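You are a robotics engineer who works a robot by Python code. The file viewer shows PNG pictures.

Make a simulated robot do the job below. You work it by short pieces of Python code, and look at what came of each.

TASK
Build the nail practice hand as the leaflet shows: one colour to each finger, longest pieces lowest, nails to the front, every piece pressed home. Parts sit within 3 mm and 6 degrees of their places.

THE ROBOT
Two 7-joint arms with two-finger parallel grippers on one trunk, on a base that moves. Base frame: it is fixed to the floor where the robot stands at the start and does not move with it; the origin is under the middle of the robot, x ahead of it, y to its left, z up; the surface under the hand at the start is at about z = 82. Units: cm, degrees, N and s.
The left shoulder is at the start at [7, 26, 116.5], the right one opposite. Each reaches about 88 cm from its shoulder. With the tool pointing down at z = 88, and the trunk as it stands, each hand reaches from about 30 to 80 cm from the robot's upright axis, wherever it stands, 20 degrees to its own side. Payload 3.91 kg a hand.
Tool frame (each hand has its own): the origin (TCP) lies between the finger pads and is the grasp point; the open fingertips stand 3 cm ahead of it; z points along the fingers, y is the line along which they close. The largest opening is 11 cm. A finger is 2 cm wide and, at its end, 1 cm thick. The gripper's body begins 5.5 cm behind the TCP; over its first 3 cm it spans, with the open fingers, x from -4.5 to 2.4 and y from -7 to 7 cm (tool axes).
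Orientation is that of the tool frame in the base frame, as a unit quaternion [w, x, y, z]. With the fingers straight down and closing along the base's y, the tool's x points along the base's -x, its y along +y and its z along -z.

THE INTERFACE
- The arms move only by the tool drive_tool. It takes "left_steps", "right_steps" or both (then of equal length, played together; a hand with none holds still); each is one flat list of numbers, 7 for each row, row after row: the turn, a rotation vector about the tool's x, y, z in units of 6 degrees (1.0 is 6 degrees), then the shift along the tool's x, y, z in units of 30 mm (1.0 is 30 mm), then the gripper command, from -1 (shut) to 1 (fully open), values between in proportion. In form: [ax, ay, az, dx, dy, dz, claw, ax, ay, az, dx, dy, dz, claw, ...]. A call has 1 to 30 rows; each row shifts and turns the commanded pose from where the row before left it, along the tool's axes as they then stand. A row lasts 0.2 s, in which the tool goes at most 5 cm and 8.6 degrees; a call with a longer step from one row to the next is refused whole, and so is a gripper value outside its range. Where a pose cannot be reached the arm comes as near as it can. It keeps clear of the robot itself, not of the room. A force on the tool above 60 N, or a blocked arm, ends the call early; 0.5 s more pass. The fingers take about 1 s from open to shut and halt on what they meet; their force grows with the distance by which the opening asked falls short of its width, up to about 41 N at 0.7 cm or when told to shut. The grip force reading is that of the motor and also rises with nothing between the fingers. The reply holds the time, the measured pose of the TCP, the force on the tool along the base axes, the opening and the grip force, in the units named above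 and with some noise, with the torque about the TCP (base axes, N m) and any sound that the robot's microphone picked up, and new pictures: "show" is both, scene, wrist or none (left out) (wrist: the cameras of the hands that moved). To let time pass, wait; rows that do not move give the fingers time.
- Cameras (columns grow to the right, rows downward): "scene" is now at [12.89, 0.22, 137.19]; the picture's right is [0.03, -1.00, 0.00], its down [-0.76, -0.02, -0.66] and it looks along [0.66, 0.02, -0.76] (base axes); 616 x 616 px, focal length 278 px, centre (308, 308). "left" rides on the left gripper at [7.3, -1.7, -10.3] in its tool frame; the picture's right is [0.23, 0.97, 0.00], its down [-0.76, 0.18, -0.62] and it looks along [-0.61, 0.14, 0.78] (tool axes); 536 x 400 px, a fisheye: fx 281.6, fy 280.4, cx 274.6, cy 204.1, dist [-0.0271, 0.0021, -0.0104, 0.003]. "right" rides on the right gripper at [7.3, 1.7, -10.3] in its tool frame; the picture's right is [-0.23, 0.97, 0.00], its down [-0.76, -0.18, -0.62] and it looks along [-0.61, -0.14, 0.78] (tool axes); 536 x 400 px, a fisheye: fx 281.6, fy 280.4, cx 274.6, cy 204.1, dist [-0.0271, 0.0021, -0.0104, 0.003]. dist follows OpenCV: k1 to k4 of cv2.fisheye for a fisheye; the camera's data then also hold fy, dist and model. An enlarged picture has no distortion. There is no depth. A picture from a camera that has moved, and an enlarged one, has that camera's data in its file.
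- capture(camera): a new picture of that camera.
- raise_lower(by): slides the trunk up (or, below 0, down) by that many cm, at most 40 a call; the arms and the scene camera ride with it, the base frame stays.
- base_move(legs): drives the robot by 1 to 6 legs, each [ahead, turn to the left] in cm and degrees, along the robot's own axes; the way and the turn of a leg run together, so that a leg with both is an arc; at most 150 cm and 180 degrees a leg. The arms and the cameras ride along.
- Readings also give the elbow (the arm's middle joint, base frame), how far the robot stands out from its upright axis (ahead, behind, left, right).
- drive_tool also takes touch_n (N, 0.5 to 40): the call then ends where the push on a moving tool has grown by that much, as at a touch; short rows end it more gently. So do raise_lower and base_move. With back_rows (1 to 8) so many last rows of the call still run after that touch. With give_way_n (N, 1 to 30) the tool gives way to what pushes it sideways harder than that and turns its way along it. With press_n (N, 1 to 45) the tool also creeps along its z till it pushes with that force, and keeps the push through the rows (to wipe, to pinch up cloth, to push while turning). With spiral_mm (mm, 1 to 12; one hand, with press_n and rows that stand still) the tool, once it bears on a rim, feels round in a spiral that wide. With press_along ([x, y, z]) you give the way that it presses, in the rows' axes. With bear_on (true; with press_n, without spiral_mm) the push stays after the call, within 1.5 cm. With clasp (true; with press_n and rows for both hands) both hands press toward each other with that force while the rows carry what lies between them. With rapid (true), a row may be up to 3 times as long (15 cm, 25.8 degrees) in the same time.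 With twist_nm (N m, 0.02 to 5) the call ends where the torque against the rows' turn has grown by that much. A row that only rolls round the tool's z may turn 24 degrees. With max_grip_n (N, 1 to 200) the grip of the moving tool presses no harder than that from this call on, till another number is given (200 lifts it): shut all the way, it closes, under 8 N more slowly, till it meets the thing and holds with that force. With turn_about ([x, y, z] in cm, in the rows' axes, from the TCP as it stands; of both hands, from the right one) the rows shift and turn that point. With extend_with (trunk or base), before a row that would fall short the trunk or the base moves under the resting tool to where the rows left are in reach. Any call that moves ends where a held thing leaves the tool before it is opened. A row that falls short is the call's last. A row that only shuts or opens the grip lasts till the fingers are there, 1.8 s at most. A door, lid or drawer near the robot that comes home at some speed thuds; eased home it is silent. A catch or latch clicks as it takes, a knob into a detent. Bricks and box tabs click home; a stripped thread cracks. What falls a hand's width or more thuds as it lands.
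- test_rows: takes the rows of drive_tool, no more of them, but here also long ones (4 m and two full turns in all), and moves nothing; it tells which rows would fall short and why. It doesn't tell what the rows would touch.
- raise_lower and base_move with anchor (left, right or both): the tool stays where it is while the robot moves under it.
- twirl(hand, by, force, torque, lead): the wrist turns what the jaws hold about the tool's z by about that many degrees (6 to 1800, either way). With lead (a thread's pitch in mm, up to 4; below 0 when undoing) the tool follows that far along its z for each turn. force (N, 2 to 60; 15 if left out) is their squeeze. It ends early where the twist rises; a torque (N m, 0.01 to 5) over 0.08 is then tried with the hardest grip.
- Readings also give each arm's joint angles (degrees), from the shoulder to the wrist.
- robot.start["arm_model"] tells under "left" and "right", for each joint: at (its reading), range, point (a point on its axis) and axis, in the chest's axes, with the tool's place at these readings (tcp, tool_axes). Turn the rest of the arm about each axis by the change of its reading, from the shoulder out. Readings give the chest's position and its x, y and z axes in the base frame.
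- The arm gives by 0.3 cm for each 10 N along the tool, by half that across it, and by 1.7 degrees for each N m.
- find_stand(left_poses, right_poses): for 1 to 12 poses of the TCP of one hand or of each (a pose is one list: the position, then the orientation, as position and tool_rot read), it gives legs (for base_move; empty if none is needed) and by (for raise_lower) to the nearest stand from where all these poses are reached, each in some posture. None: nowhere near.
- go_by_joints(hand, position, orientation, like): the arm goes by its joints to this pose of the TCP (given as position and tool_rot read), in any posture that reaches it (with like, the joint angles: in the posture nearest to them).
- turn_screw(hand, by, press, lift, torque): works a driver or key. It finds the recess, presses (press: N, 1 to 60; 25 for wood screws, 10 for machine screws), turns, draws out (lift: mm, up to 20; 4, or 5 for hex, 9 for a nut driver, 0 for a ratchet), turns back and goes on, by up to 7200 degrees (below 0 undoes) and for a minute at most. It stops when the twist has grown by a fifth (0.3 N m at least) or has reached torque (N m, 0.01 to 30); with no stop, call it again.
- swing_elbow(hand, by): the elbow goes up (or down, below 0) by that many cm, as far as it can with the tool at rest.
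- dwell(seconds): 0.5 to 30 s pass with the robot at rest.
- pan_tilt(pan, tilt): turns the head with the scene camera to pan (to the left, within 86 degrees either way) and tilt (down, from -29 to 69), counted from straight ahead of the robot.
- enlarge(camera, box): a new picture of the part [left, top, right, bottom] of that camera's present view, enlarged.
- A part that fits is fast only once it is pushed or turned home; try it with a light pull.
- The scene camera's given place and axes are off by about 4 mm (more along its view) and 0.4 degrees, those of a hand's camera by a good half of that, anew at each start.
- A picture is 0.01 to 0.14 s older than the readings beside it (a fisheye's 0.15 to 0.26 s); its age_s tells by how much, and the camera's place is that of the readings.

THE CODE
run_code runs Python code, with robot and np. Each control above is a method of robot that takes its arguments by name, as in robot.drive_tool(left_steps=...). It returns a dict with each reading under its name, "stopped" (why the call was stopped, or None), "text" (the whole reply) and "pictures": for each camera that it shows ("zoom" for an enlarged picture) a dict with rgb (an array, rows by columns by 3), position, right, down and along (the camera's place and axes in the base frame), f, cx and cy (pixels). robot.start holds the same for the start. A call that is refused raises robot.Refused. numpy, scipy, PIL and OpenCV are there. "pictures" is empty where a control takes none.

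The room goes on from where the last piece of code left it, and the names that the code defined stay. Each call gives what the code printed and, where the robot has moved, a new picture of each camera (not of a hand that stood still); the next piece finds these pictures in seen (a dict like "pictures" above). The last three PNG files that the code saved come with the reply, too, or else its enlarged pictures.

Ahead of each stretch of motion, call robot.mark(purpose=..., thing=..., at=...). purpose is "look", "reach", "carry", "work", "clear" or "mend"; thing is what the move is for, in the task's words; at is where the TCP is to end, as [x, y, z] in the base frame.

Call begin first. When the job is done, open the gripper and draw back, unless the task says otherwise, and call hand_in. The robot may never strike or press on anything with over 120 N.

Request:
begin()

```text
The code runs in /workdir/runs/start0.
clock: 0.0
left_position: [57.4, 26.78, 112.56]
left_tool_rot: [0.001, 0.0, 1.0, 0.0]
left_ft_force: [-0.4, 0.1, -0.9]
left_wrist_torque: [0.01, 0.01, 0.0]
left_gripper_width: 11.02
left_gripper_force: 0.1
left_joint angles: [129.3, 23.2, -121.2, 80.5, -83.6, 37.2, 139.3]
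left_elbow: [35.78, 38.6, 137.92]
right_position: [44.32, -11.36, 107.98]
right_tool_rot: [0.0, 0.0, 1.0, 0.0]
right_ft_force: [0.0, 1.0, 0.2]
right_wrist_torque: [0.0, -0.02, 0.0]
right_gripper_width: 11.02
right_gripper_force: 0.0
right_joint angles: [131.2, 16.4, -110.8, 115.2, -65.3, 32.1, -171.4]
right_elbow: [36.07, -33.72, 140.14]
trunk travel left (down, up): [-67.5, 26.5]
robot x, y, heading: [0.2, 0.33, -0.1]
stands out: [62.8, 28.4, 46.8, 40.7]
chest position: [0.15, -0.01, 116.54]
chest axes: [[1.0, 0.0, -0.0002], [0.0, 1.0, -0.0001], [0.0002, 0.0001, 1.0]]
head pan, tilt: [1.6, 49.0]
at 0 s; pictures: scene, right, left
```

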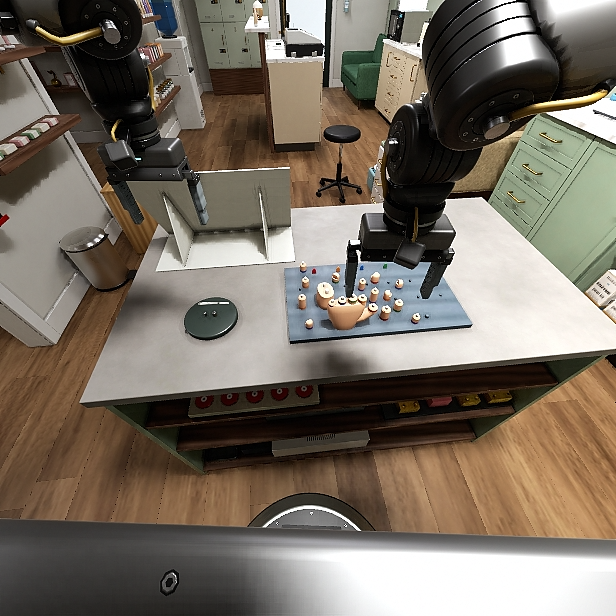

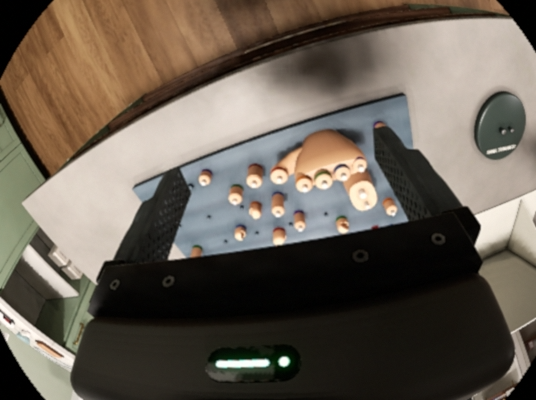

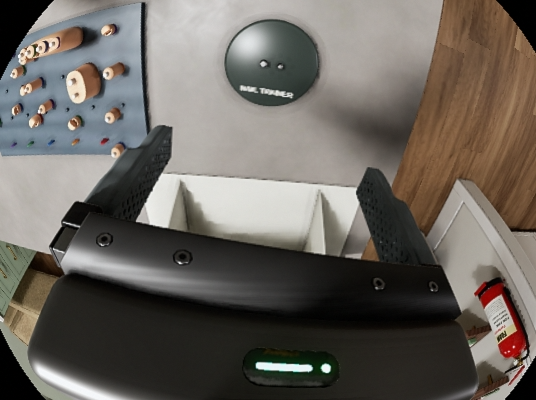

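```python
from PIL import Image
import cv2, json
print(robot.start.keys())
def save(p,name): Image.fromarray(p['rgb']).save(name)
z1=robot.enlarge(camera='scene',box=[275,230,395,350]); save(z1['pictures']['zoom'],'a.png')
z2=robot.enlarge(camera='scene',box=[360,230,480,350]); save(z2['pictures']['zoom'],'b.png')
z3=robot.enlarge(camera='scene',box=[120,150,310,350]); save(z3['pictures']['zoom'],'c.png')
print(z1['text'])
print({k:v for k,v in z1['pictures']['zoom'].items() if k!='rgb'}, z1['pictures']['zoom']['rgb'].shape)
print(robot.start['arm_model'])
```

```text
dict_keys(['stopped', 'text', 'clock', 'left_position', 'left_tool_rot', 'left_ft_force', 'left_wrist_torque', 'left_gripper_width', 'left_gripper_force', 'left_joint angles', 'left_elbow', 'right_position', 'right_tool_rot', 'right_ft_force', 'right_wrist_torque', 'right_gripper_width', 'right_gripper_force', 'right_joint angles', 'right_elbow', 'trunk travel left (down, up)', 'robot x, y, heading', 'stands out', 'chest position', 'chest axes', 'head pan, tilt', 'pictures', 'arm_model'])
5.13 times; it has an f, cx and cy of its own
{'position': array([ 12.89,   0.22, 137.19]), 'right': array([ 0.0272, -0.9996,  0.    ]), 'down': array([-0.7551, -0.0206, -0.6553]), 'along': array([ 0.6551,  0.0178, -0.7553]), 'f': 1425.5, 'cx': 169.4, 'cy': 400.4, 'age_s': 0.028} (616, 616, 3)
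{'left': {'at': [129.26, 23.22, -121.15, 80.45, -83.65, 37.19, 139.32], 'range': [[-66.0, 170.0], [-23.0, 147.0], [-147.0, 147.0], [2.0, 144.0], [-84.0, 84.0], [-115.0, 115.0], [-172.0, 172.0]], 'point': [[6.98, 18.77, 0.01], [6.98, 26.01, 0.01], [15.06, 30.48, 6.61], [35.73, 38.49, 21.44], [53.81, 23.62, 21.27], [57.37, 26.67, 15.1], [57.37, 26.67, 9.6]], 'axis': [[0.0, -1.0, -0.0001], [-0.6329, 0.0, 0.7742], [-0.7115, -0.3942, -0.5817], [0.3837, 0.4755, -0.7916], [-0.604, -0.5192, -0.6046], [-0.6518, 0.7584, -0.0001], [-0.0002, 0.0, 1.0]], 'slides': [False, False, False, False, False, False, False], 'tcp': [57.37, 26.67, -3.9], 'tool_axes': [[-1.0, 0.0, -0.0002], [0.0, 1.0, 0.0], [0.0002, 0.0, -1.0]]}, 'right': {'at': [131.2, 16.38, -110.8, 115.18, -65.32, 32.11, -171.4], 'range': [[-66.0, 170.0], [-23.0, 147.0], [-147.0, 147.0], [2.0, 144.0], [-84.0, 84.0], [-115.0, 115.0], [-172.0, 172.0]], 'point': [[6.98, -18.79, 0.01], [6.98, -26.02, 0.01], [15.17, -29.22, 7.18], [35.63, -33.91, 23.63], [40.18, -11.9, 17.08], [44.26, -11.28, 10.52], [44.26, -11.28, 5.02]], 'axis': [[0.0, -1.0, -0.0001], [0.6588, 0.0, -0.7523], [0.7218, -0.282, 0.632], [-0.5405, 0.3407, 0.7693], [0.8371, 0.1265, 0.5322], [-0.1494, 0.9888, 0.0], [0.0008, 0.0001, -1.0]], 'slides': [False, False, False, False, False, False, False], 'tcp': [44.27, -11.28, -8.48], 'tool_axes': [[-1.0, 0.0001, -0.0008], [0.0001, 1.0, 0.0001], [0.0008, 0.0001, -1.0]]}}
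at 0 s; pictures: a.png, b.png, c.png
```

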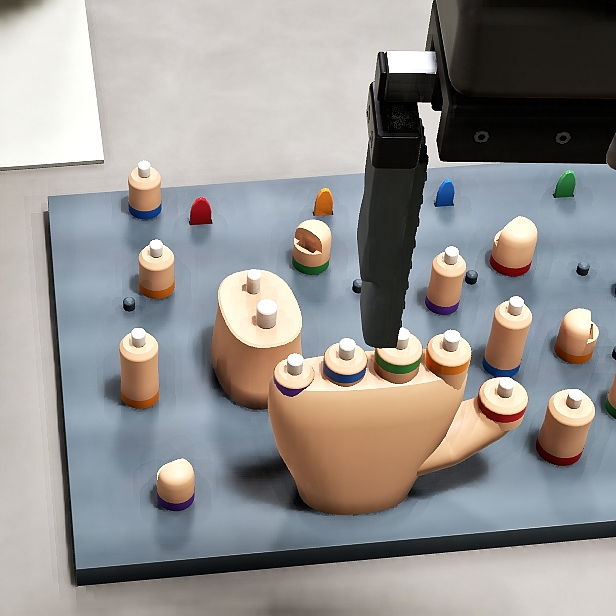

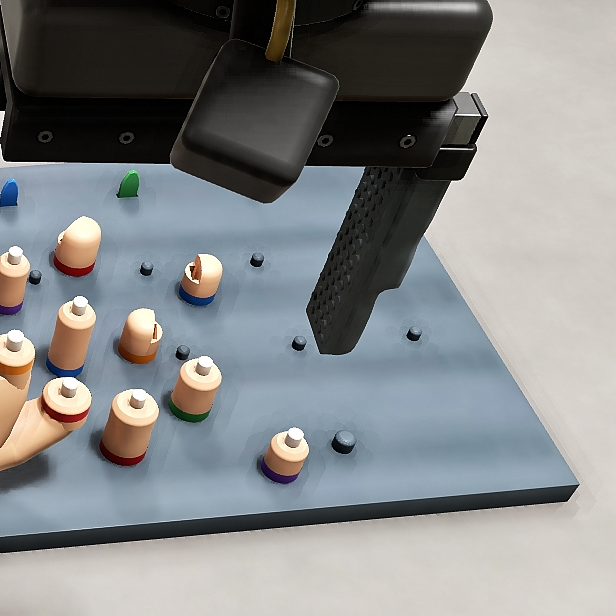

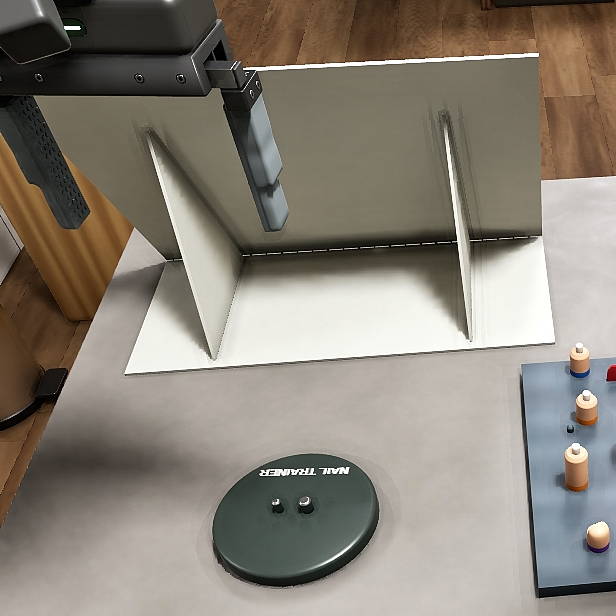

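```python
from scipy.spatial.transform import Rotation as Rot
def ray(p,u,v):
    if 'dist' in p and p.get('dist') is not None and len(p['dist'])>0:
        K=np.array([[p['f'],0,p['cx']],[0,p.get('fy',p['f']),p['cy']],[0,0,1.]])
        xy=cv2.fisheye.undistortPoints(np.array([[[u,v]]],float),K,np.array(p['dist'],float)).ravel()
    else:
        xy=[(u-p['cx'])/p['f'],(v-p['cy'])/p['f']]
    d=np.array(p['right'])*xy[0]+np.array(p['down'])*xy[1]+np.array(p['along'])
    return np.array(p['position'],float), d/np.linalg.norm(d)
def onz(p,u,v,z):
    o,d=ray(p,u,v); return o+d*(z-o[2])/d[2]
def proj(p,X):
    X=np.atleast_2d(np.array(X,float))-p['position']
    c=np.stack([X@p['right'],X@p['down'],X@p['along']],1)
    if 'dist' in p and p.get('dist') is not None and len(p['dist'])>0:
        r=np.hypot(c[:,0],c[:,1]); th=np.arctan2(r,c[:,2]); k=p['dist']
        thd=th*(1+k[0]*th**2+k[1]*th**4+k[2]*th**6+k[3]*th**8)
        s=thd/np.maximum(r,1e-9)
        return np.stack([p['f']*c[:,0]*s+p['cx'],p.get('fy',p['f'])*c[:,1]*s+p['cy']],1)
    return np.stack([p['f']*c[:,0]/c[:,2]+p['cx'],p['f']*c[:,1]/c[:,2]+p['cy']],1)
def tri(obs):
    A=np.zeros((3,3));b=np.zeros(3)
    for p,u,v in obs:
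        o,d=ray(p,u,v);M=np.eye(3)-np.outer(d,d);A+=M;b+=M@o
    X=np.linalg.solve(A,b)
    return X,[np.round(proj(p,X)[0]-[u,v],1) for p,u,v in obs]
np.set_printoptions(precision=2,suppress=True,linewidth=160)
S=robot.start['pictures']
for k in S: print(k,{a:b for a,b in S[k].items() if a!='rgb'})
Z1,Z2,Z3=[z['pictures']['zoom'] for z in (z1,z2,z3)]
for n,(u,v) in dict(fl=(80,402),bl=(165,213),br=(481,197),fr=(616,347)).items(): print(n,onz(S['scene'],u,v,82))
for n,(u,v) in dict(a=(125,374),b=(554,343),c=(543,236),d=(165,260),base=(295,520)).items(): print(n,onz(Z3,u,v,82))
for z in (95,100,105): print(onz(Z3,537,54,z))
print(onz(Z1,77,584,82),onz(Z2,573,500,82))
a=robot.enlarge(camera='left',box=[0,0,180,180])['pictures']['zoom'];save(a,'a.png');L0=a
a=robot.enlarge(camera='right',box=[250,100,420,270])['pictures']['zoom'];save(a,'b.png');R0=a
a=robot.enlarge(camera='left',box=[210,0,330,120])['pictures']['zoom'];save(a,'c.png');L1=a
```

```text
scene {'position': array([ 12.89,   0.22, 137.19]), 'right': array([ 0.03, -1.  ,  0.  ]), 'down': array([-0.76, -0.02, -0.66]), 'along': array([ 0.66,  0.02, -0.76]), 'f': 277.7, 'cx': 308.0, 'cy': 308.0, 'age_s': 0.028}
right {'position': array([ 36.91,  -9.5 , 118.3 ]), 'right': array([ 0.23,  0.97, -0.  ]), 'down': array([ 0.76, -0.18,  0.62]), 'along': array([ 0.61, -0.14, -0.78]), 'f': 281.6, 'cx': 274.6, 'cy': 204.1, 'fy': 280.4, 'dist': array([-0.03,  0.  , -0.01,  0.  ]), 'model': 'fisheye', 'age_s': 0.196}
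left {'position': array([ 50.17,  24.95, 122.86]), 'right': array([-0.22,  0.97,  0.  ]), 'down': array([0.76, 0.18, 0.62]), 'along': array([ 0.61,  0.14, -0.78]), 'f': 281.6, 'cx': 274.6, 'cy': 204.1, 'fy': 280.4, 'dist': array([-0.03,  0.  , -0.01,  0.  ]), 'model': 'fisheye', 'age_s': 0.23}
fl [34.19 47.19 82.  ]
bl [106.35  56.29  82.  ]
br [121.83 -66.53  82.  ]
fr [ 50.62 -71.02  82.  ]
a [73.9  47.17 82.  ]
b [79.65  6.08 82.  ]
c [98.59  8.44 82.  ]
d [92.73 50.04 82.  ]
base [56.43 26.15 82.  ]
[115.93   9.71  95.  ]
[103.72   8.58 100.  ]
[ 91.51   7.46 105.  ]
[49.44  5.47 82.  ] [ 55.49 -39.23  82.  ]
at 0 s; pictures: a.png, b.png, c.png
```

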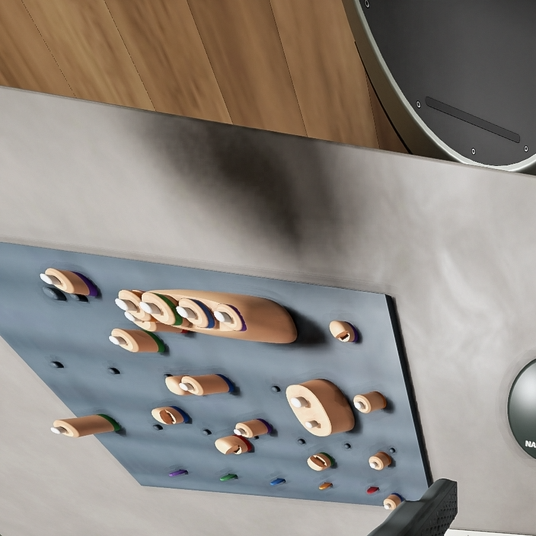

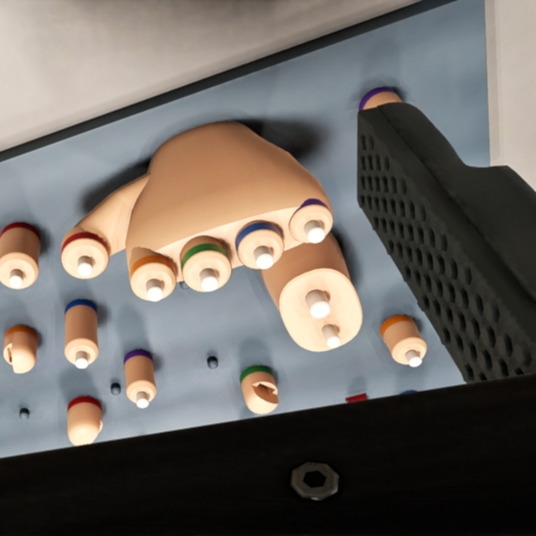

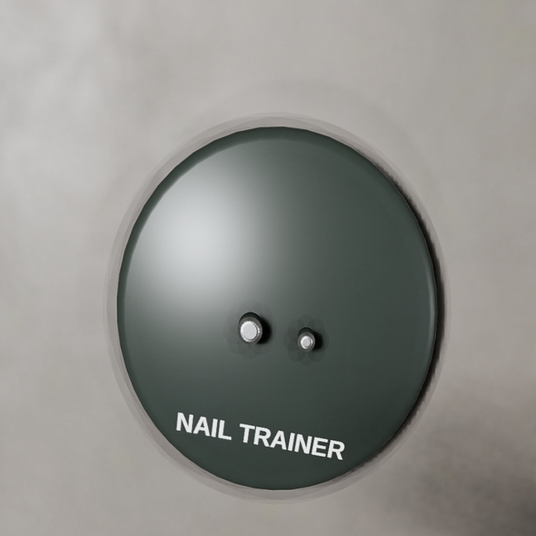

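```python
for n,(u,v) in dict(bin_base=(110,290),bin_b2=(128,280),wood=(140,250),wallcorner=(55,345),wall2=(0,330),stool=(338,200),counter=(295,150),green=(545,290),green2=(595,300),sofa=(480,195),cooler=(195,128)).items(): print(n,onz(S['scene'],u,v,0))
robot.mark(purpose='look',thing='way round the table to the leaflet')
r=robot.pan_tilt(pan=55,tilt=42)
print(r['text']); P1=r['pictures']['scene']
```

```text
bin_base [144.66 141.07   0.  ]
bin_b2 [154.93 133.14   0.  ]
wood [189.55 139.27   0.  ]
wallcorner [ 99.14 150.95   0.  ]
wall2 [108.93 191.39   0.  ]
stool [273.78 -22.31   0.  ]
counter [401.53  27.59   0.  ]
green [ 152.86 -160.28    0.  ]
green2 [ 144.22 -188.81    0.  ]
sofa [ 287.81 -166.25    0.  ]
cooler [483.33 181.97   0.  ]
clock: 1.6
left_position: [57.4, 26.78, 112.56]
left_tool_rot: [0.001, 0.0, 1.0, 0.0]
left_ft_force: [-0.2, 0.2, -0.2]
left_wrist_torque: [-0.02, 0.02, 0.03]
left_gripper_width: 11.02
left_gripper_force: 0.0
left_joint angles: [129.3, 23.2, -121.2, 80.5, -83.6, 37.2, 139.3]
left_elbow: [35.78, 38.6, 137.92]
right_position: [44.32, -11.36, 107.97]
right_tool_rot: [0.0, 0.0, 1.0, 0.0]
right_ft_force: [0.0, -1.4, 0.9]
right_wrist_torque: [-0.01, -0.01, 0.01]
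right_gripper_width: 11.02
right_gripper_force: 0.1
right_joint angles: [131.2, 16.4, -110.8, 115.2, -65.3, 32.1, -171.4]
right_elbow: [36.07, -33.72, 140.14]
trunk travel left (down, up): [-67.5, 26.5]
robot x, y, heading: [0.2, 0.33, -0.1]
stands out: [62.8, 28.4, 46.8, 40.7]
chest position: [0.15, -0.01, 116.54]
chest axes: [[1.0, 0.0, -0.0002], [0.0, 1.0, -0.0001], [0.0002, 0.0001, 1.0]]
head pan, tilt: [54.9, 41.9]
at 2 s; pictures: scene
```

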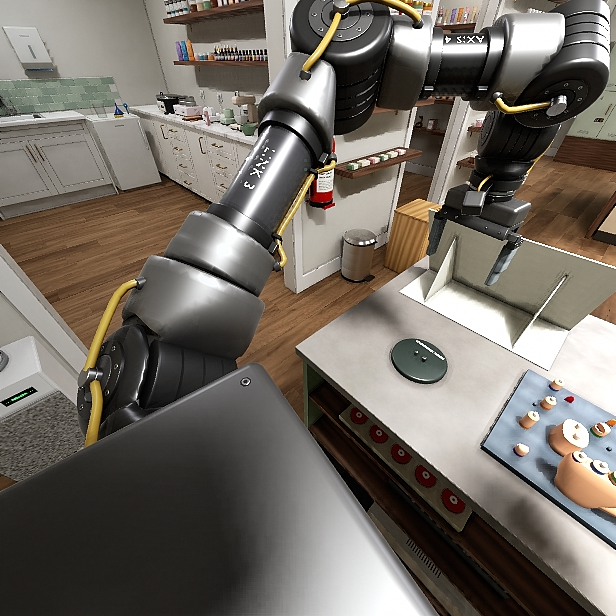

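```python
a=robot.enlarge(camera='scene',box=[390,180,616,406])['pictures']['zoom'];save(a,'a.png');P1a=a
a=robot.enlarge(camera='scene',box=[460,350,616,520])['pictures']['zoom'];save(a,'b.png');P1b=a
a=robot.enlarge(camera='scene',box=[270,100,470,370])['pictures']['zoom'];save(a,'c.png');P1c=a
print(P1['position'])
```

```text
[  9.88   6.93 138.2 ]
at 2 s; pictures: a.png, b.png, c.png
```

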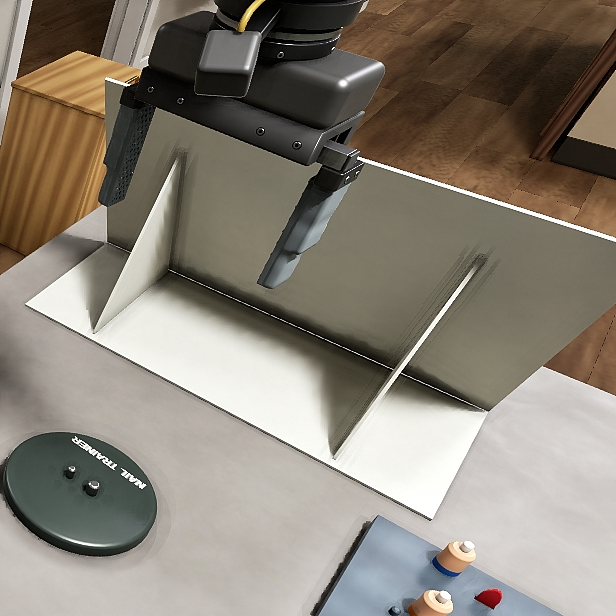

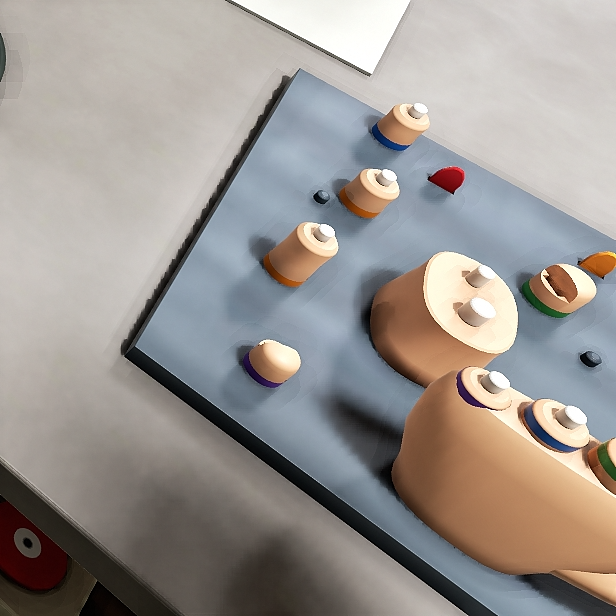

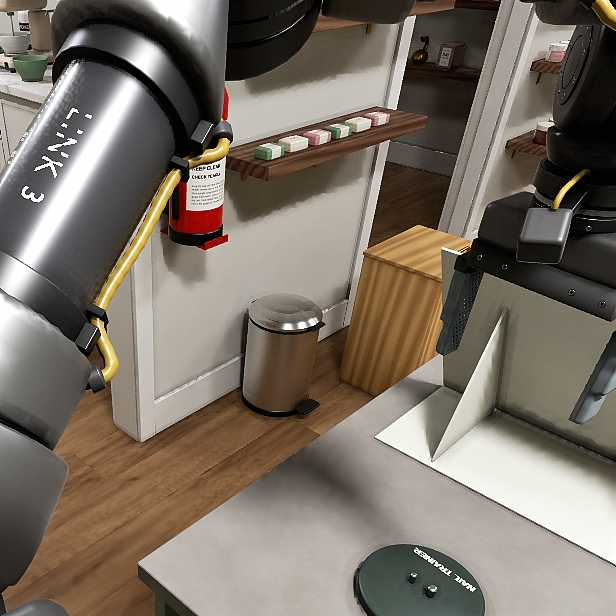

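```python
A=onz(P1a,25,304,82.2);B=onz(P1a,431,518,82.2);C=onz(P1a,489,411,82.2);D=onz(P1a,107,243,82.2)
print(A,B,C,D)
e=(D-C)/np.linalg.norm(D-C); print(e,np.degrees(np.arctan2(e[1],e[0])),np.linalg.norm(D-C))
o,d=ray(P1a,106,78); t=((D-o)@e)/(d@e); TL=o+t*d; print(TL, np.linalg.norm(TL-D), np.degrees(np.arccos((TL-D)[2]/np.linalg.norm(TL-D))))
print(tri([(P1a,481,258),(Z3,444,114)]),tri([(P1a,180,152),(Z3,148,128)]))
print('pegs',tri([(P1a,93,484),(Z3,305,501),(L1,251,329)]),tri([(P1a,71,468),(Z3,276,502),(L1,307,342)]))
print('tray corner',tri([(P1b,134,345),(Z1,76,570),(L0,386,294)]))
print('table corner',onz(P1c,138,562,82))
print('wall',onz(P1c,141,441,0),onz(P1c,113,423,0),onz(P1c,350,322,0),'bin',onz(P1c,280,415,0))
```

```text
[74.38 47.56 82.2 ] [80.29  6.26 82.2 ] [99.43  8.72 82.2 ] [93.1  50.08 82.2 ]
[-0.15  0.99  0.  ] 98.69706198263977 41.83437368569487
[ 77.59  47.7  108.65] 30.756946670689853 30.686954526485394
(array([ 88.09,  15.78, 101.33]), [array([-1.4,  2.3]), array([-0.4, -2.5])]) (array([ 86.32,  42.24, 100.44]), [array([-0.4,  0.9]), array([-0.3, -1.2])])
pegs (array([56.85, 25.01, 84.25]), [array([-0.1,  2.7]), array([-2. , -2.2]), array([-0.3,  0.8])]) (array([56.79, 27.34, 84.15]), [array([-0.2,  2.7]), array([-1.5, -2.5]), array([0.6, 0.4])])
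tray corner (array([49.64,  5.62, 83.14]), [array([-1.6,  4.5]), array([-3.1, -3.8]), array([-0.7,  0.5])])
table corner [34.48 47.7  82.  ]
wall [101.01 152.2    0.  ] [ 98.43 166.57   0.  ] [223.71 169.17   0.  ] bin [150.77 135.68   0.  ]
at 2 s; pictures: none, as the robot has not moved
```

```python
a=robot.enlarge(camera='left',box=[0,10,150,160])['pictures']['zoom'];save(a,'a.png');L2=a
a=robot.enlarge(camera='right',box=[165,130,305,270])['pictures']['zoom'];save(a,'b.png');R1=a
a=robot.enlarge(camera='left',box=[55,55,145,165])['pictures']['zoom'];save(a,'c.png');L3=a
print({k:v for k,v in L2.items() if k!='rgb'})
```

```text
{'position': array([ 50.17,  24.95, 122.86]), 'right': array([-0.22,  0.97,  0.  ]), 'down': array([0.76, 0.18, 0.62]), 'along': array([ 0.61,  0.14, -0.78]), 'f': 271.6, 'cx': 582.3, 'cy': 582.3, 'age_s': 0.225}
at 2 s; pictures: a.png, b.png, c.png
```

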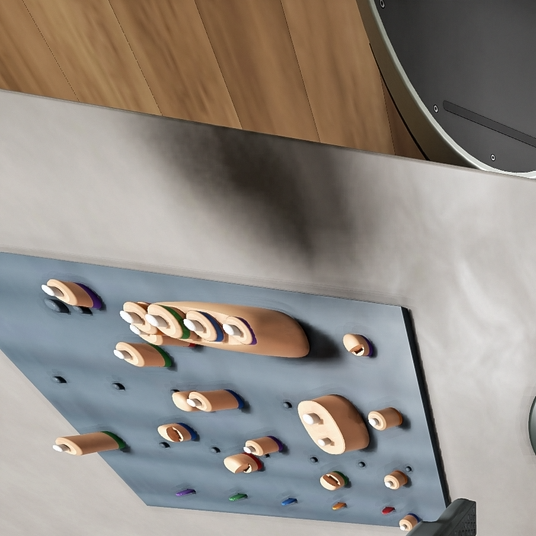

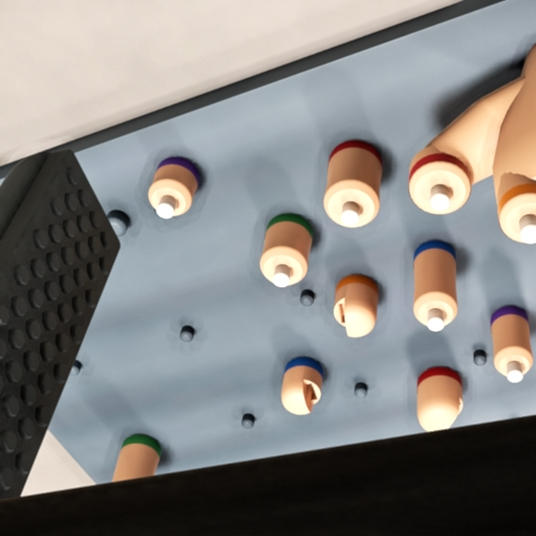

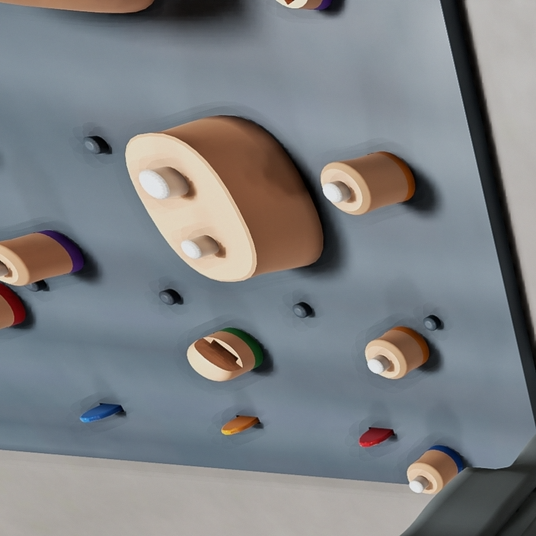

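```python
obs={
'blue_mid':[(Z1,144,166),(L3,417,486),(P1b,420,108)],
'orange_mid':[(Z1,156,245),(L3,375,366),(P1b,387,176)],
'orange_prox':[(Z1,138,333),(L3,330,192),(R0,415,361)],
'purple_prox':[(Z1,451,253),(R1,515,376),(R0,143,403)],
'blue_prox':[(Z1,516,302),(R1,436,324),(L2,194,400)],
'red_prox':[(Z1,575,395),(R1,349,218)],
'green_mid':[(Z2,204,362),(R1,281,279),(L2,118,353)],
'purple_mid':[(Z2,295,434),(R1,164,211),(L2,47,288)],
'wrist_big':[(Z1,266,306),(L3,153,184),(R0,321,311)],
'wrist_small':[(Z1,253,275),(L3,190,248),(R0,334,342)],
'k_purple':[(Z1,294,359),(R0,316,235),(L2,228,328)],
'k_blue':[(Z1,347,344),(R0,264,260),(L2,190,321)],
'k_green':[(R0,210,283),(L2,152,318)],
'k_orange':[(Z1,451,336),(R0,155,293),(L2,124,315)],
'k_red':[(Z1,506,384),(R0,85,269)],
'nail_red':[(Z1,201,198),(L3,359,440)],
'nail_or':[(Z1,324,189),(L3,221,430)],
'nail_blue':[(Z1,445,180),(L3,80,418)],
'nail_green':[(Z2,130,171),(L2,229,498)],
}
for k,o in obs.items():
    X,res=tri(o); print(k,X,np.abs(res).max())
print('green prox',onz(L2,119,441,83.2),onz(R1,142,446,83.5))
print('nail purple',onz(L2,193,491,83.2))
for n,(p,u,v) in dict(purple_tip=(Z1,176,496),green_tip=(Z1,311,262),red_tip=(Z1,511,263),orange_tip=(Z2,139,349),blue_tip=(Z2,199,292)).items(): print(n,onz(p,u,v,83.3))
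AM=robot.start['arm_model']
def fk(hand,q,chest=None):
    m=AM[hand]; R=np.eye(3); t=np.zeros(3); pts=[]
    for i in range(7):
        a=np.array(m['axis'][i]);a=a/np.linalg.norm(a);p=np.array(m['point'][i])
        pts.append(R@p+t)
        Ri=Rot.from_rotvec(a*np.radians(q[i]-m['at'][i])).as_matrix()
        t=t+R@(p-Ri@p); R=R@Ri
    return R@np.array(m['tcp'])+t, R@np.array(m['tool_axes']).T, np.array(pts)
print(fk('left',[0,0,0,2,0,0,0]))
```

```text
blue_mid [74.23  3.37 86.49] 4.4
orange_mid [67.95  2.49 86.36] 3.7
orange_prox [61.41  2.4  88.67] 68.2
purple_prox [ 65.77 -12.36  88.24] 4.2
blue_prox [ 62.34 -15.07  88.01] 4.3
red_prox [ 57.22 -17.34  87.15] 4.6
green_mid [ 59.59 -20.87  87.  ] 4.6
purple_mid [ 55.75 -24.49  86.32] 5.1
wrist_big [61.08 -2.96 88.86] 3.3
wrist_small [63.25 -2.37 88.82] 3.4
k_purple [54.23 -3.85 92.52] 3.4
k_blue [54.42 -6.01 93.21] 3.7
k_green [54.77 -8.12 93.73] 0.2
k_orange [ 55.03 -10.47  93.33] 4.0
k_red [ 55.34 -13.4   89.98] 3.9
nail_red [72.91  0.08 85.16] 1.1
nail_or [73.85 -6.75 85.21] 1.8
nail_blue [ 74.68 -13.51  85.33] 2.0
nail_green [ 75.43 -20.3   85.44] 1.2
green prox [ 71.37 -32.9   83.2 ] [ 71.06 -32.42  83.5 ]
nail purple [ 76.99 -27.67  83.2 ]
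purple_tip [53.65  1.01 83.3 ]
green_tip [69.85 -5.97 83.3 ]
red_tip [ 70.07 -16.89  83.3 ]
orange_tip [ 63.72 -19.38  83.3 ]
blue_tip [ 68.   -23.26  83.3 ]
(array([  8.73,  26.02, -87.86]), array([[-1.  , -0.  ,  0.04],
       [-0.  ,  1.  ,  0.  ],
       [-0.04,  0.  , -1.  ]]), array([[  6.98,  18.77,   0.01],
       [  6.98,  26.01,   0.01],
       [  6.98,  26.01, -11.34],
       [ 10.07,  26.01, -37.83],
       [  7.79,  26.01, -61.13],
       [  8.06,  26.02, -68.87],
       [  8.26,  26.02, -74.37]]))
at 2 s; pictures: none, as the robot has not moved
```

```python
from scipy.optimize import least_squares
R0m=np.diag([-1.,1,-1])
def Rz(a): return Rot.from_euler('z',a,degrees=True).as_matrix()
def down(psi): return Rz(psi)@R0m
def quat(R):
    q=Rot.from_matrix(R).as_quat(); return [q[3],q[0],q[1],q[2]]
def mat(q): return Rot.from_quat([q[1],q[2],q[3],q[0]]).as_matrix()
def ik(hand,pos,R,base=(0,0,0),cz=116.54,q0=None):
    m=AM[hand]; rg=np.array(m['range']); Rb=Rz(base[2])
    p=Rb.T@(np.array(pos)-[base[0],base[1],cz]); Rr=Rb.T@R
    mid=rg.mean(1); half=(rg[:,1]-rg[:,0])/2
    def f(q):
        t,Rq,_=fk(hand,q)
        return np.r_[t-p,20*Rot.from_matrix(Rq@Rr.T).as_rotvec(),0.05*((q-mid)/half)**3]
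    if q0 is None: q0=np.clip(m['at'],rg[:,0]+1,rg[:,1]-1); q0[6]=0
    s=least_squares(f,q0,bounds=(rg[:,0],rg[:,1]),max_nfev=60)
    return s.x,np.linalg.norm(s.fun[:6]),np.minimum(s.x-rg[:,0],rg[:,1]-s.x)
T=[([71,-32.6,88],-90),([77,-27,87],-83),([73,0,87],-83),([53.6,1,87],-90),([55.7,-24.5,87],-90),([56.8,26,88],-90),([56.8,31,112],-90),([56.8,20,112],-90),([62,-2.7,87],-165)]
for base in [(0,-25,0),(5,-25,0),(10,-25,0),(5,-15,-15),(8,-18,-15),(8,-12,-25),(8,-6,-30),(10,-22,-8)]:
    out=[]
    for pos,psi in T:
        q,e,mg=ik('left',pos,down(psi),base); out.append('%3.0f(j%d)%s'%(mg.min(),mg.argmin()+1,'X' if e>0.3 else ' '))
    print(base,' '.join(out))
robot.mark(purpose='look',thing='free floor to the right')
r=robot.pan_tilt(pan=-60,tilt=50); P2=r['pictures']['scene']
```

```text
(0, -25, 0)   0(j2)X   0(j3)X   0(j3)X  19(j5)   18(j2)   14(j5)    0(j5)X   0(j3)   19(j5) 
(5, -25, 0)   0(j2)X   0(j3)X  17(j5)   19(j5)   20(j2)   13(j5)    0(j5)X   2(j3)   20(j5) 
(10, -25, 0)   0(j2)X   0(j2)X  19(j5)   19(j5)   21(j2)   11(j5)    0(j5)X   3(j3)   20(j5) 
(5, -15, -15)   0(j3)X   0(j3)X  18(j5)   18(j5)   21(j5)    5(j5)    0(j5)X   0(j3)   19(j5) 
(8, -18, -15)   8(j2)    0(j3)   18(j5)   12(j4)   22(j5)    0(j5)    0(j5)X   0(j5)X  18(j5) 
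(8, -12, -25)  16(j2)   11(j3)   17(j5)    5(j4)   21(j5)   11(j5)    0(j5)X   0(j5)X  17(j5) 
(8, -6, -30)   7(j3)    1(j3)   17(j5)    5(j4)   20(j5)   11(j4)    0(j5)X   0(j1)X  18(j5) 
(10, -22, -8)   6(j2)    3(j3)   18(j5)   13(j4)   22(j5)    5(j5)    0(j5)X   0(j5)X  19(j5)
at 4 s; pictures: scene
```

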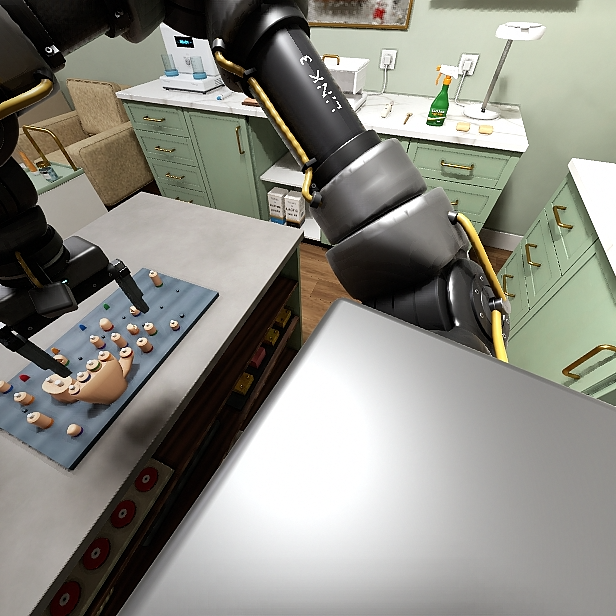

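```python
for z in (85,90): print('cab top',onz(P2,569,160,z),onz(P2,616,262,z))
print('cab floor',onz(P2,500,275,0),onz(P2,510,250,0), 'far cab',onz(P2,528,150,88), 'table corner',onz(P2,303,232,82))
print('left thing',[onz(P1,u,v,z) for u,v,z in [(33,337,80),(70,395,80),(33,337,50),(33,337,100)]])
def ik2(hand,pos,R,base,cz):
    best=None
    for q0 in (None,np.array([80,40,-70,70,-40,40,0.])):
        q,e,mg=ik(hand,pos,R,base,cz,q0)
        sc=(e>0.3)*100-mg.min()
        if best is None or sc<best[0]: best=(sc,q,e,mg)
    return best[1:]
for cz in (126,132,138):
  for base in [(8,-18,-15),(8,-12,-25),(10,-22,-8),(8,-16,-25),(9,-10,-35)]:
    out=[]
    for pos,psi in T:
        q,e,mg=ik2('left',pos,down(psi),base,cz); out.append('%3.0f(j%d)%s'%(mg.min(),mg.argmin()+1,'X' if e>0.3 else ' '))
    print(cz,base,' '.join(out))
a=robot.enlarge(camera='scene',box=[0,255,225,480])['pictures']['zoom'];save(a,'a.png');P2a=a
```

```text
cab top [ -26.51 -176.33   85.  ] [ -36.51 -103.09   85.  ]
cab top [ -23.11 -160.04   90.  ] [-32.15 -93.84  90.  ]
cab floor [ -37.16 -201.68    0.  ] [ -40.65 -236.4     0.  ] far cab [  -9.05 -169.66   88.  ] table corner [ 50.11 -74.72  82.  ]
left thing [array([-23.16,  94.4 ,  80.  ]), array([-15.59,  66.99,  80.  ]), array([-40.18, 139.48,  50.  ]), array([-11.8 ,  64.34, 100.  ])]
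126 (8, -18, -15)   4(j3)    0(j3)X  20(j5)   19(j5)   21(j5)   15(j5)   20(j2)   20(j2)   20(j5) 
126 (8, -12, -25)  12(j2)    0(j3)   20(j5)   15(j4)   21(j5)   21(j5)   19(j2)   11(j4)   20(j5) 
126 (10, -22, -8)   2(j2)    0(j3)X  20(j5)   19(j5)   21(j5)   16(j5)   20(j2)    1(j5)   21(j5) 
126 (8, -16, -25)  18(j5)   20(j5)   19(j5)   13(j4)   21(j5)   28(j5)   18(j2)   15(j4)   19(j5) 
126 (9, -10, -35)  19(j5)   18(j5)   18(j5)    7(j4)   21(j5)   21(j4)   12(j2)    4(j4)   18(j5) 
132 (8, -18, -15)   0(j3)X   0(j3)X  21(j5)   21(j5)   20(j5)   23(j5)   26(j2)    0(j5)   22(j5) 
132 (8, -12, -25)   0(j3)    0(j3)X  22(j5)   20(j5)   21(j5)   28(j5)   22(j4)   10(j4)   21(j5) 
132 (10, -22, -8)   0(j2)X   0(j3)X  21(j5)   21(j5)   20(j5)   24(j5)    0(j5)X   3(j5)   22(j5) 
132 (8, -16, -25)  19(j2)    6(j3)   22(j5)   20(j5)   21(j5)   34(j5)   24(j2)   14(j4)   21(j5) 
132 (9, -10, -35)  19(j5)   21(j5)   22(j5)   16(j4)   21(j5)   27(j4)   16(j4)    3(j4)   21(j5) 
138 (8, -18, -15)   0(j3)X   0(j3)X  23(j5)   23(j5)   20(j5)   33(j5)   26(j5)    3(j5)   24(j5) 
138 (8, -12, -25)   0(j3)X   0(j3)X  24(j5)   24(j5)   21(j5)   38(j5)   23(j4)   12(j4)   24(j5) 
138 (10, -22, -8)   0(j3)X   0(j3)X  22(j5)   23(j5)   20(j5)   30(j5)    0(j5)    7(j5)   24(j5) 
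138 (8, -16, -25)   1(j3)    0(j3)X  25(j5)   27(j5)   21(j5)   42(j5)   29(j4)   15(j4)   26(j5) 
138 (9, -10, -35)  21(j2)    5(j3)   25(j5)   26(j4)   21(j5)   35(j4)   17(j4)    5(j4)   28(j5)
at 4 s; pictures: a.png
```

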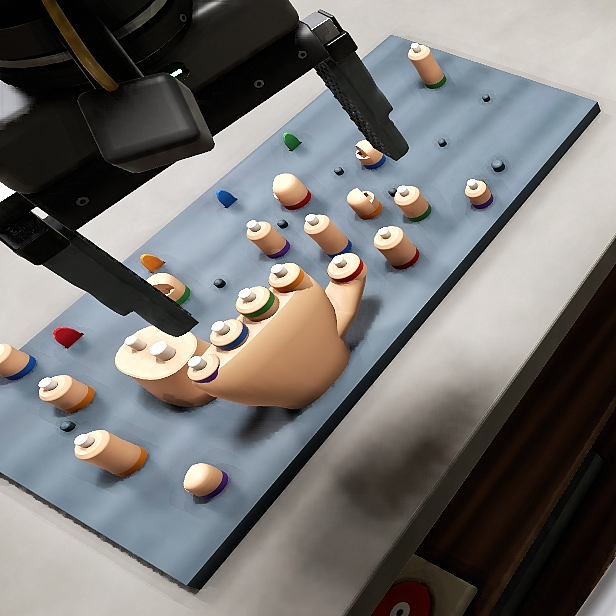

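```python
robot.mark(purpose='reach',thing='stand from which tray, base and leaflet are all in reach')
r=robot.raise_lower(by=12)
r=robot.pan_tilt(pan=42,tilt=52)
r=robot.base_move(legs=[[0,-64],[18.2,0],[0,39]])
print(r['text'])
```

```text
clock: 14.8
left_position: [71.04, -15.24, 124.5]
left_tool_rot: [0.001, 0.212, 0.977, 0.0]
left_ft_force: [0.4, 0.5, 0.2]
left_wrist_torque: [-0.03, 0.01, 0.0]
left_gripper_width: 11.02
left_gripper_force: 0.1
left_joint angles: [129.4, 23.1, -121.1, 80.2, -84.0, 37.3, 139.1]
left_elbow: [56.18, 4.22, 149.81]
right_position: [43.3, -44.29, 119.94]
right_tool_rot: [-0.001, 0.213, 0.977, 0.0]
right_ft_force: [1.0, -0.6, -0.2]
right_wrist_torque: [-0.02, -0.02, -0.03]
right_gripper_width: 11.02
right_gripper_force: 0.1
right_joint angles: [131.5, 16.4, -110.8, 115.1, -65.3, 32.4, -171.5]
right_elbow: [26.24, -61.27, 151.62]
trunk travel left (down, up): [-79.3, 14.7]
robot x, y, heading: [7.91, -15.55, -24.6]
stands out: [62.8, 28.4, 46.8, 40.6]
chest position: [7.8, -15.56, 128.35]
chest axes: [[0.9093, -0.4161, -0.0002], [0.4161, 0.9093, -0.0007], [0.0005, 0.0005, 1.0]]
head pan, tilt: [42.0, 52.0]
at 15 s; pictures: scene, right, left
```

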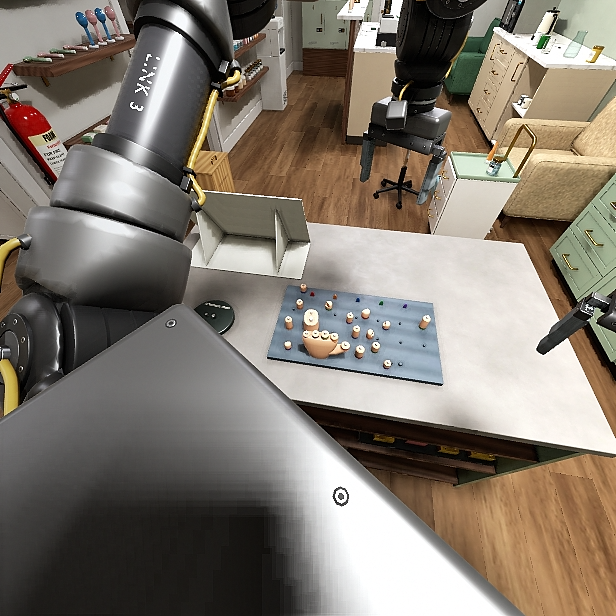

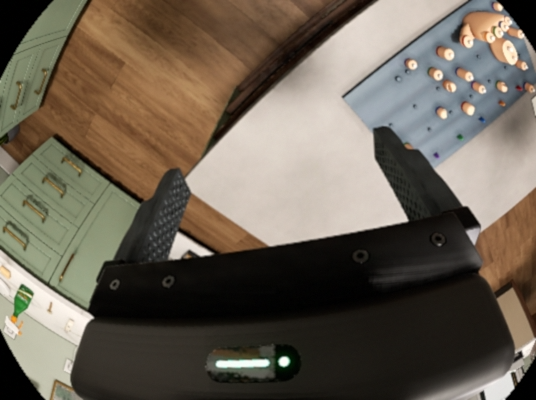

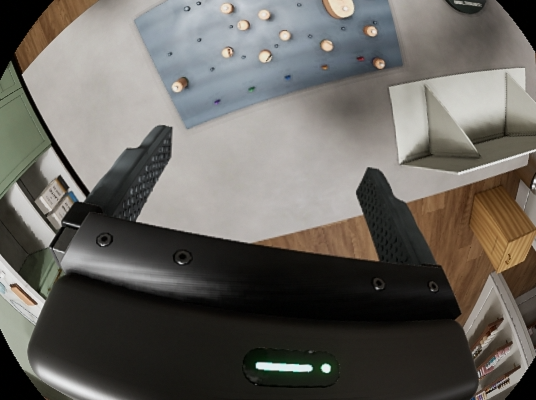

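```python
import time
from scipy.spatial.transform import Slerp
LAST={'r':r}
def upd(r):
    if 'left_position' in r: LAST['r']=r
    return r
def pose(hand='left'):
    r=LAST['r']; return np.array(r[hand+'_position'],float), mat(r[hand+'_tool_rot'])
def zoom(cam,box,name=None):
    z=robot.enlarge(camera=cam,box=[int(round(b)) for b in box]); p=z['pictures']['zoom']
    if cam!='scene': p['tool']=pose(cam); p['grip']=LAST['r'][cam+'_gripper_width']
    if name: save(p,name)
    return p
def gcmd(w): return float(np.clip(w/5.5-1,-1,1))
def rows_from(poses,grips,start):
    p,R=start; out=[]
    for (p2,R2),g in zip(poses,grips):
        out+=list(np.degrees(Rot.from_matrix(R.T@R2).as_rotvec())/6)+list(R.T@(p2-p)/3)+[g]
        p,R=p2,R2
    return [float(x) for x in out]
def path(start,pts,R1,vmax=4.0,wmax=8.0,blend=3.0,rs=(0,1),nmin=2,via_R=None):
    # polyline with rounded corners; the turn is spread over the fraction rs of the way
    P=[np.array(start[0],float)]+[np.array(p,float) for p in pts]
    D=[P[0]]
    for i in range(1,len(P)-1):
        a,b,c=P[i-1],P[i],P[i+1]; la,lc=np.linalg.norm(b-a),np.linalg.norm(c-b)
        bl=blend[i-1] if np.ndim(blend) else blend
        s=b+(a-b)/la*min(bl,la*(0.5 if i>1 else 0.95)); e=b+(c-b)/lc*min(bl,lc*(0.5 if i<len(P)-2 else 0.95))
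        D+=[(1-t)**2*s+2*t*(1-t)*b+t*t*e for t in np.linspace(0,1,12)]
    D=np.array(D+[P[-1]]); L=np.r_[0,np.cumsum(np.linalg.norm(np.diff(D,axis=0),axis=1)+1e-9)]
    rv=Rot.from_matrix(R1@start[1].T).as_rotvec()
    if via_R is not None and np.sign(rv[2])!=via_R and np.linalg.norm(rv)>1.5:
        n=np.linalg.norm(rv); rv=rv/n*(n-2*np.pi)
    ang=np.degrees(np.linalg.norm(rv))
    u=np.linspace(0,1,601); X=np.stack([np.interp(u*L[-1],L,D[:,k]) for k in range(3)],1)
    f=np.clip((u-rs[0])/(rs[1]-rs[0]),0,1)
    c=np.r_[0,np.cumsum(np.maximum(np.linalg.norm(np.diff(X,axis=0),axis=1)/vmax,np.diff(f)*ang/wmax)+1e-9)]
    n=max(nmin,int(np.ceil(c[-1]+1.0)))
    w=np.ones(n); w[0]=0.55; w[-1]=0.45
    if n<=2: w=np.ones(n)
    s=np.cumsum(w)/w.sum()*c[-1]; uu=np.interp(s,c,u)
    return [(np.array([np.interp(x,u,X[:,k]) for k in range(3)]),Rot.from_rotvec(rv*np.interp(x,u,f)).as_matrix()@start[1]) for x in uu]
CMD={'left':None,'right':None}; GR={'left':1.0,'right':1.0}
def move(pts,R1,hand='left',grip=None,gs=(0,1),test=False,start=None,still=0,kw={},**pk):
    st=start or CMD[hand] or pose(hand)
    ps=path(st,pts,R1,**pk); ps+=[ps[-1]]*still; n=len(ps)
    g1=GR[hand] if grip is None else grip
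    gr=[GR[hand]+(g1-GR[hand])*np.clip(((i+1)/n-gs[0])/(gs[1]-gs[0]),0,1) for i in range(n)]
    rows=rows_from(ps,gr,st)
    if test:
        if n>30: print('rows',n); rows=rows[:210]
        t=robot.test_rows(**{hand+'_steps':rows}); print(n,t['text'][:600]); return t
    for i in range(0,n,30):
        r=upd(robot.drive_tool(**{hand+'_steps':rows[i*7:(i+30)*7]},**kw))
        if r['stopped']: break
    GR[hand]=g1
    CMD[hand]=None if r['stopped'] else ps[-1]
    p,R=pose(hand)
    print('n',n,'stopped',r['stopped'],'pos',p,'err',p-ps[-1][0],'rot err',np.degrees(Rot.from_matrix(R@ps[-1][1].T).as_rotvec()),'F',r[hand+'_ft_force'],'w',r[hand+'_gripper_width'],'q',r[hand+'_joint angles'])
    return r
V={}
V['s1']=zoom('scene',[265,275,370,380],'a.png'); V['s2']=zoom('scene',[340,280,445,385],'b.png')
V['l1']=zoom('left',[160,0,280,120]); V['l2']=zoom('left',[270,0,390,120],'c.png')
V['r1']=zoom('right',[390,0,530,140])
CAML=np.array([7.3,-1.7,-10.3])
Rl=Rot.from_rotvec(-np.radians(5)*np.array([0,1,0])).as_matrix()@down(-184)
pl=np.array([93,25,137])-Rl@CAML; print(pl,Rl[:,2])
t=move([pl],Rl,test=True)
```

```text
[ 86.53  23.81 126.09] [ 0.09  0.   -1.  ]
21 left hand would fall short: row 14, 15, 16, 17, 19, 21 (row 14: joint 3, 5 at its end (1 is at the shoulder); short by 2.2 cm and 8.0 degrees; another posture of the arm reaches the last pose; with extend_with the robot looks for a place from which the rows are in reach)
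at 15 s; pictures: scene, a.png, b.png, c.png
```

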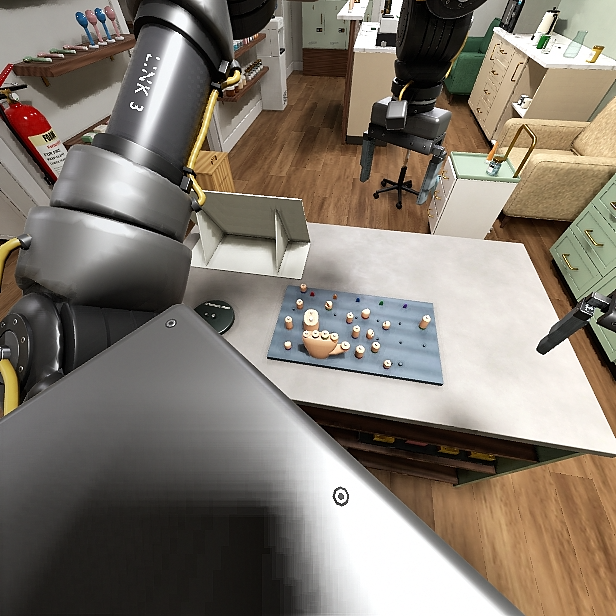

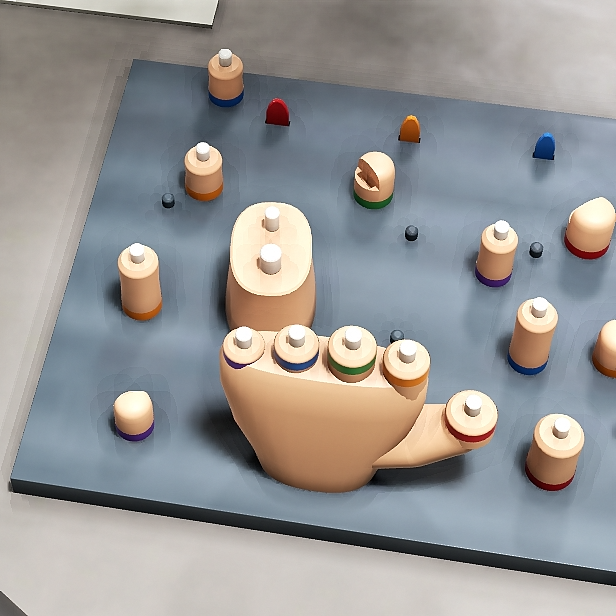

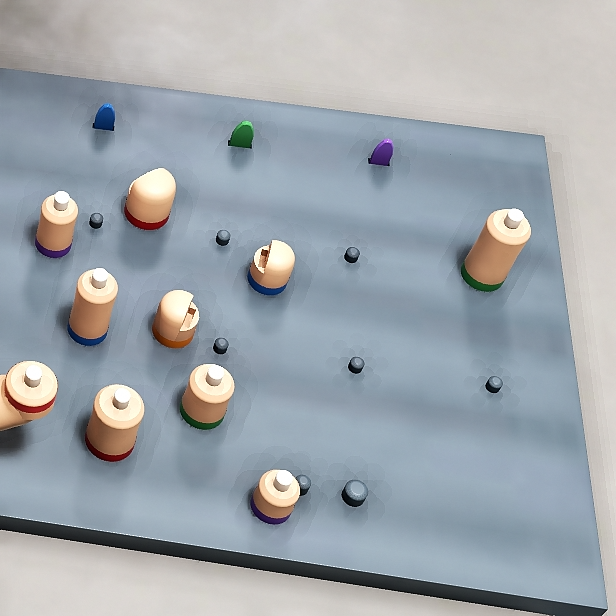

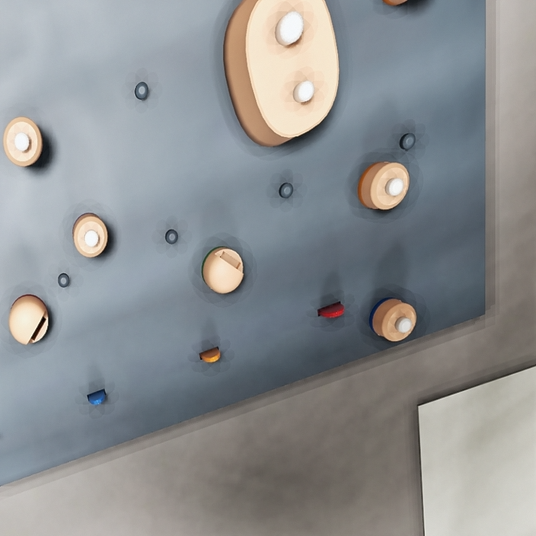

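```python
for cam,tilt in [((90,25,130),5),((90,25,128),10),((88,25,130),8),((92,22,128),12),((90,22,132),12),((92,25,130),18),((88,24,128),4)]:
    Rl=Rot.from_rotvec(-np.radians(tilt)*np.array([-0.3,0.95,0])).as_matrix()@down(-184)
    pl=np.array(cam)-Rl@CAML; print(cam,tilt,pl)
    t=move([pl],Rl,test=True)
```

```text
(90, 25, 130) 5 [ 83.48  24.09 119.1 ]
21 left hand would fall short: row 21 (row 21: joint 3, 5 at its end (1 is at the shoulder); short by 1.0 cm and 4.0 degrees; another posture of the arm reaches the last pose; with extend_with the robot looks for a place from which the rows are in reach)
(90, 25, 128) 10 [ 84.41  24.38 116.57]
21 every row is in reach
(88, 25, 130) 8 [ 82.03  24.26 118.77]
21 every row is in reach
(92, 22, 128) 12 [ 86.79  21.5  116.39]
21 every row is in reach
(90, 22, 132) 12 [ 84.79  21.5  120.39]
21 every row is in reach
(92, 25, 130) 18 [ 87.97  24.88 117.92]
21 every row is in reach
(88, 24, 128) 4 [ 81.3   23.03 117.21]
21 every row is in reach
at 15 s; pictures: scene
```

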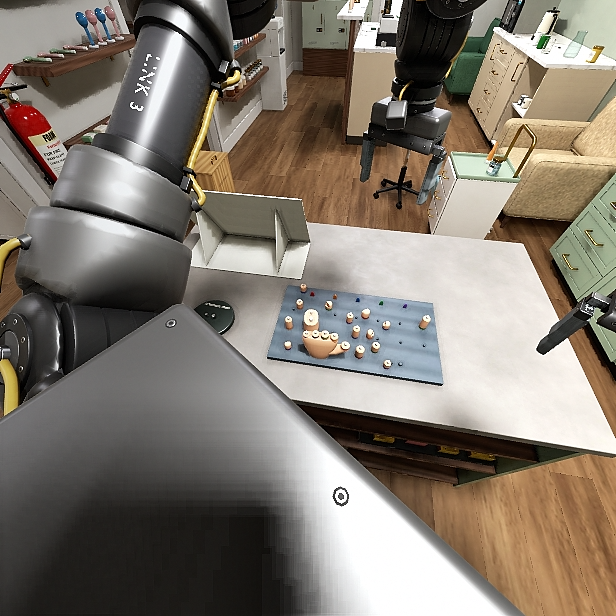

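```python
Rl=Rot.from_rotvec(-np.radians(12)*np.array([-0.3,0.95,0])).as_matrix()@down(-184)
pl=np.array([90,23,132])-Rl@CAML
t=move([pl],Rl,test=True)
if 'every row' in t['text']:
    robot.mark(purpose='look',thing='leaflet',at=[float(x) for x in pl])
    r=move([pl],Rl)
```

```text
21 every row is in reach
n 21 stopped None pos [ 84.74  22.35 120.42] err [-0.05 -0.15  0.03] rot err [-0.17  0.26 -0.27] F [-0.3, 0.5, -0.2] w 11.02 q [132.6, 48.8, -147.8, 53.9, -77.4, 27.7, -72.3]
at 19 s; pictures: scene, left
```

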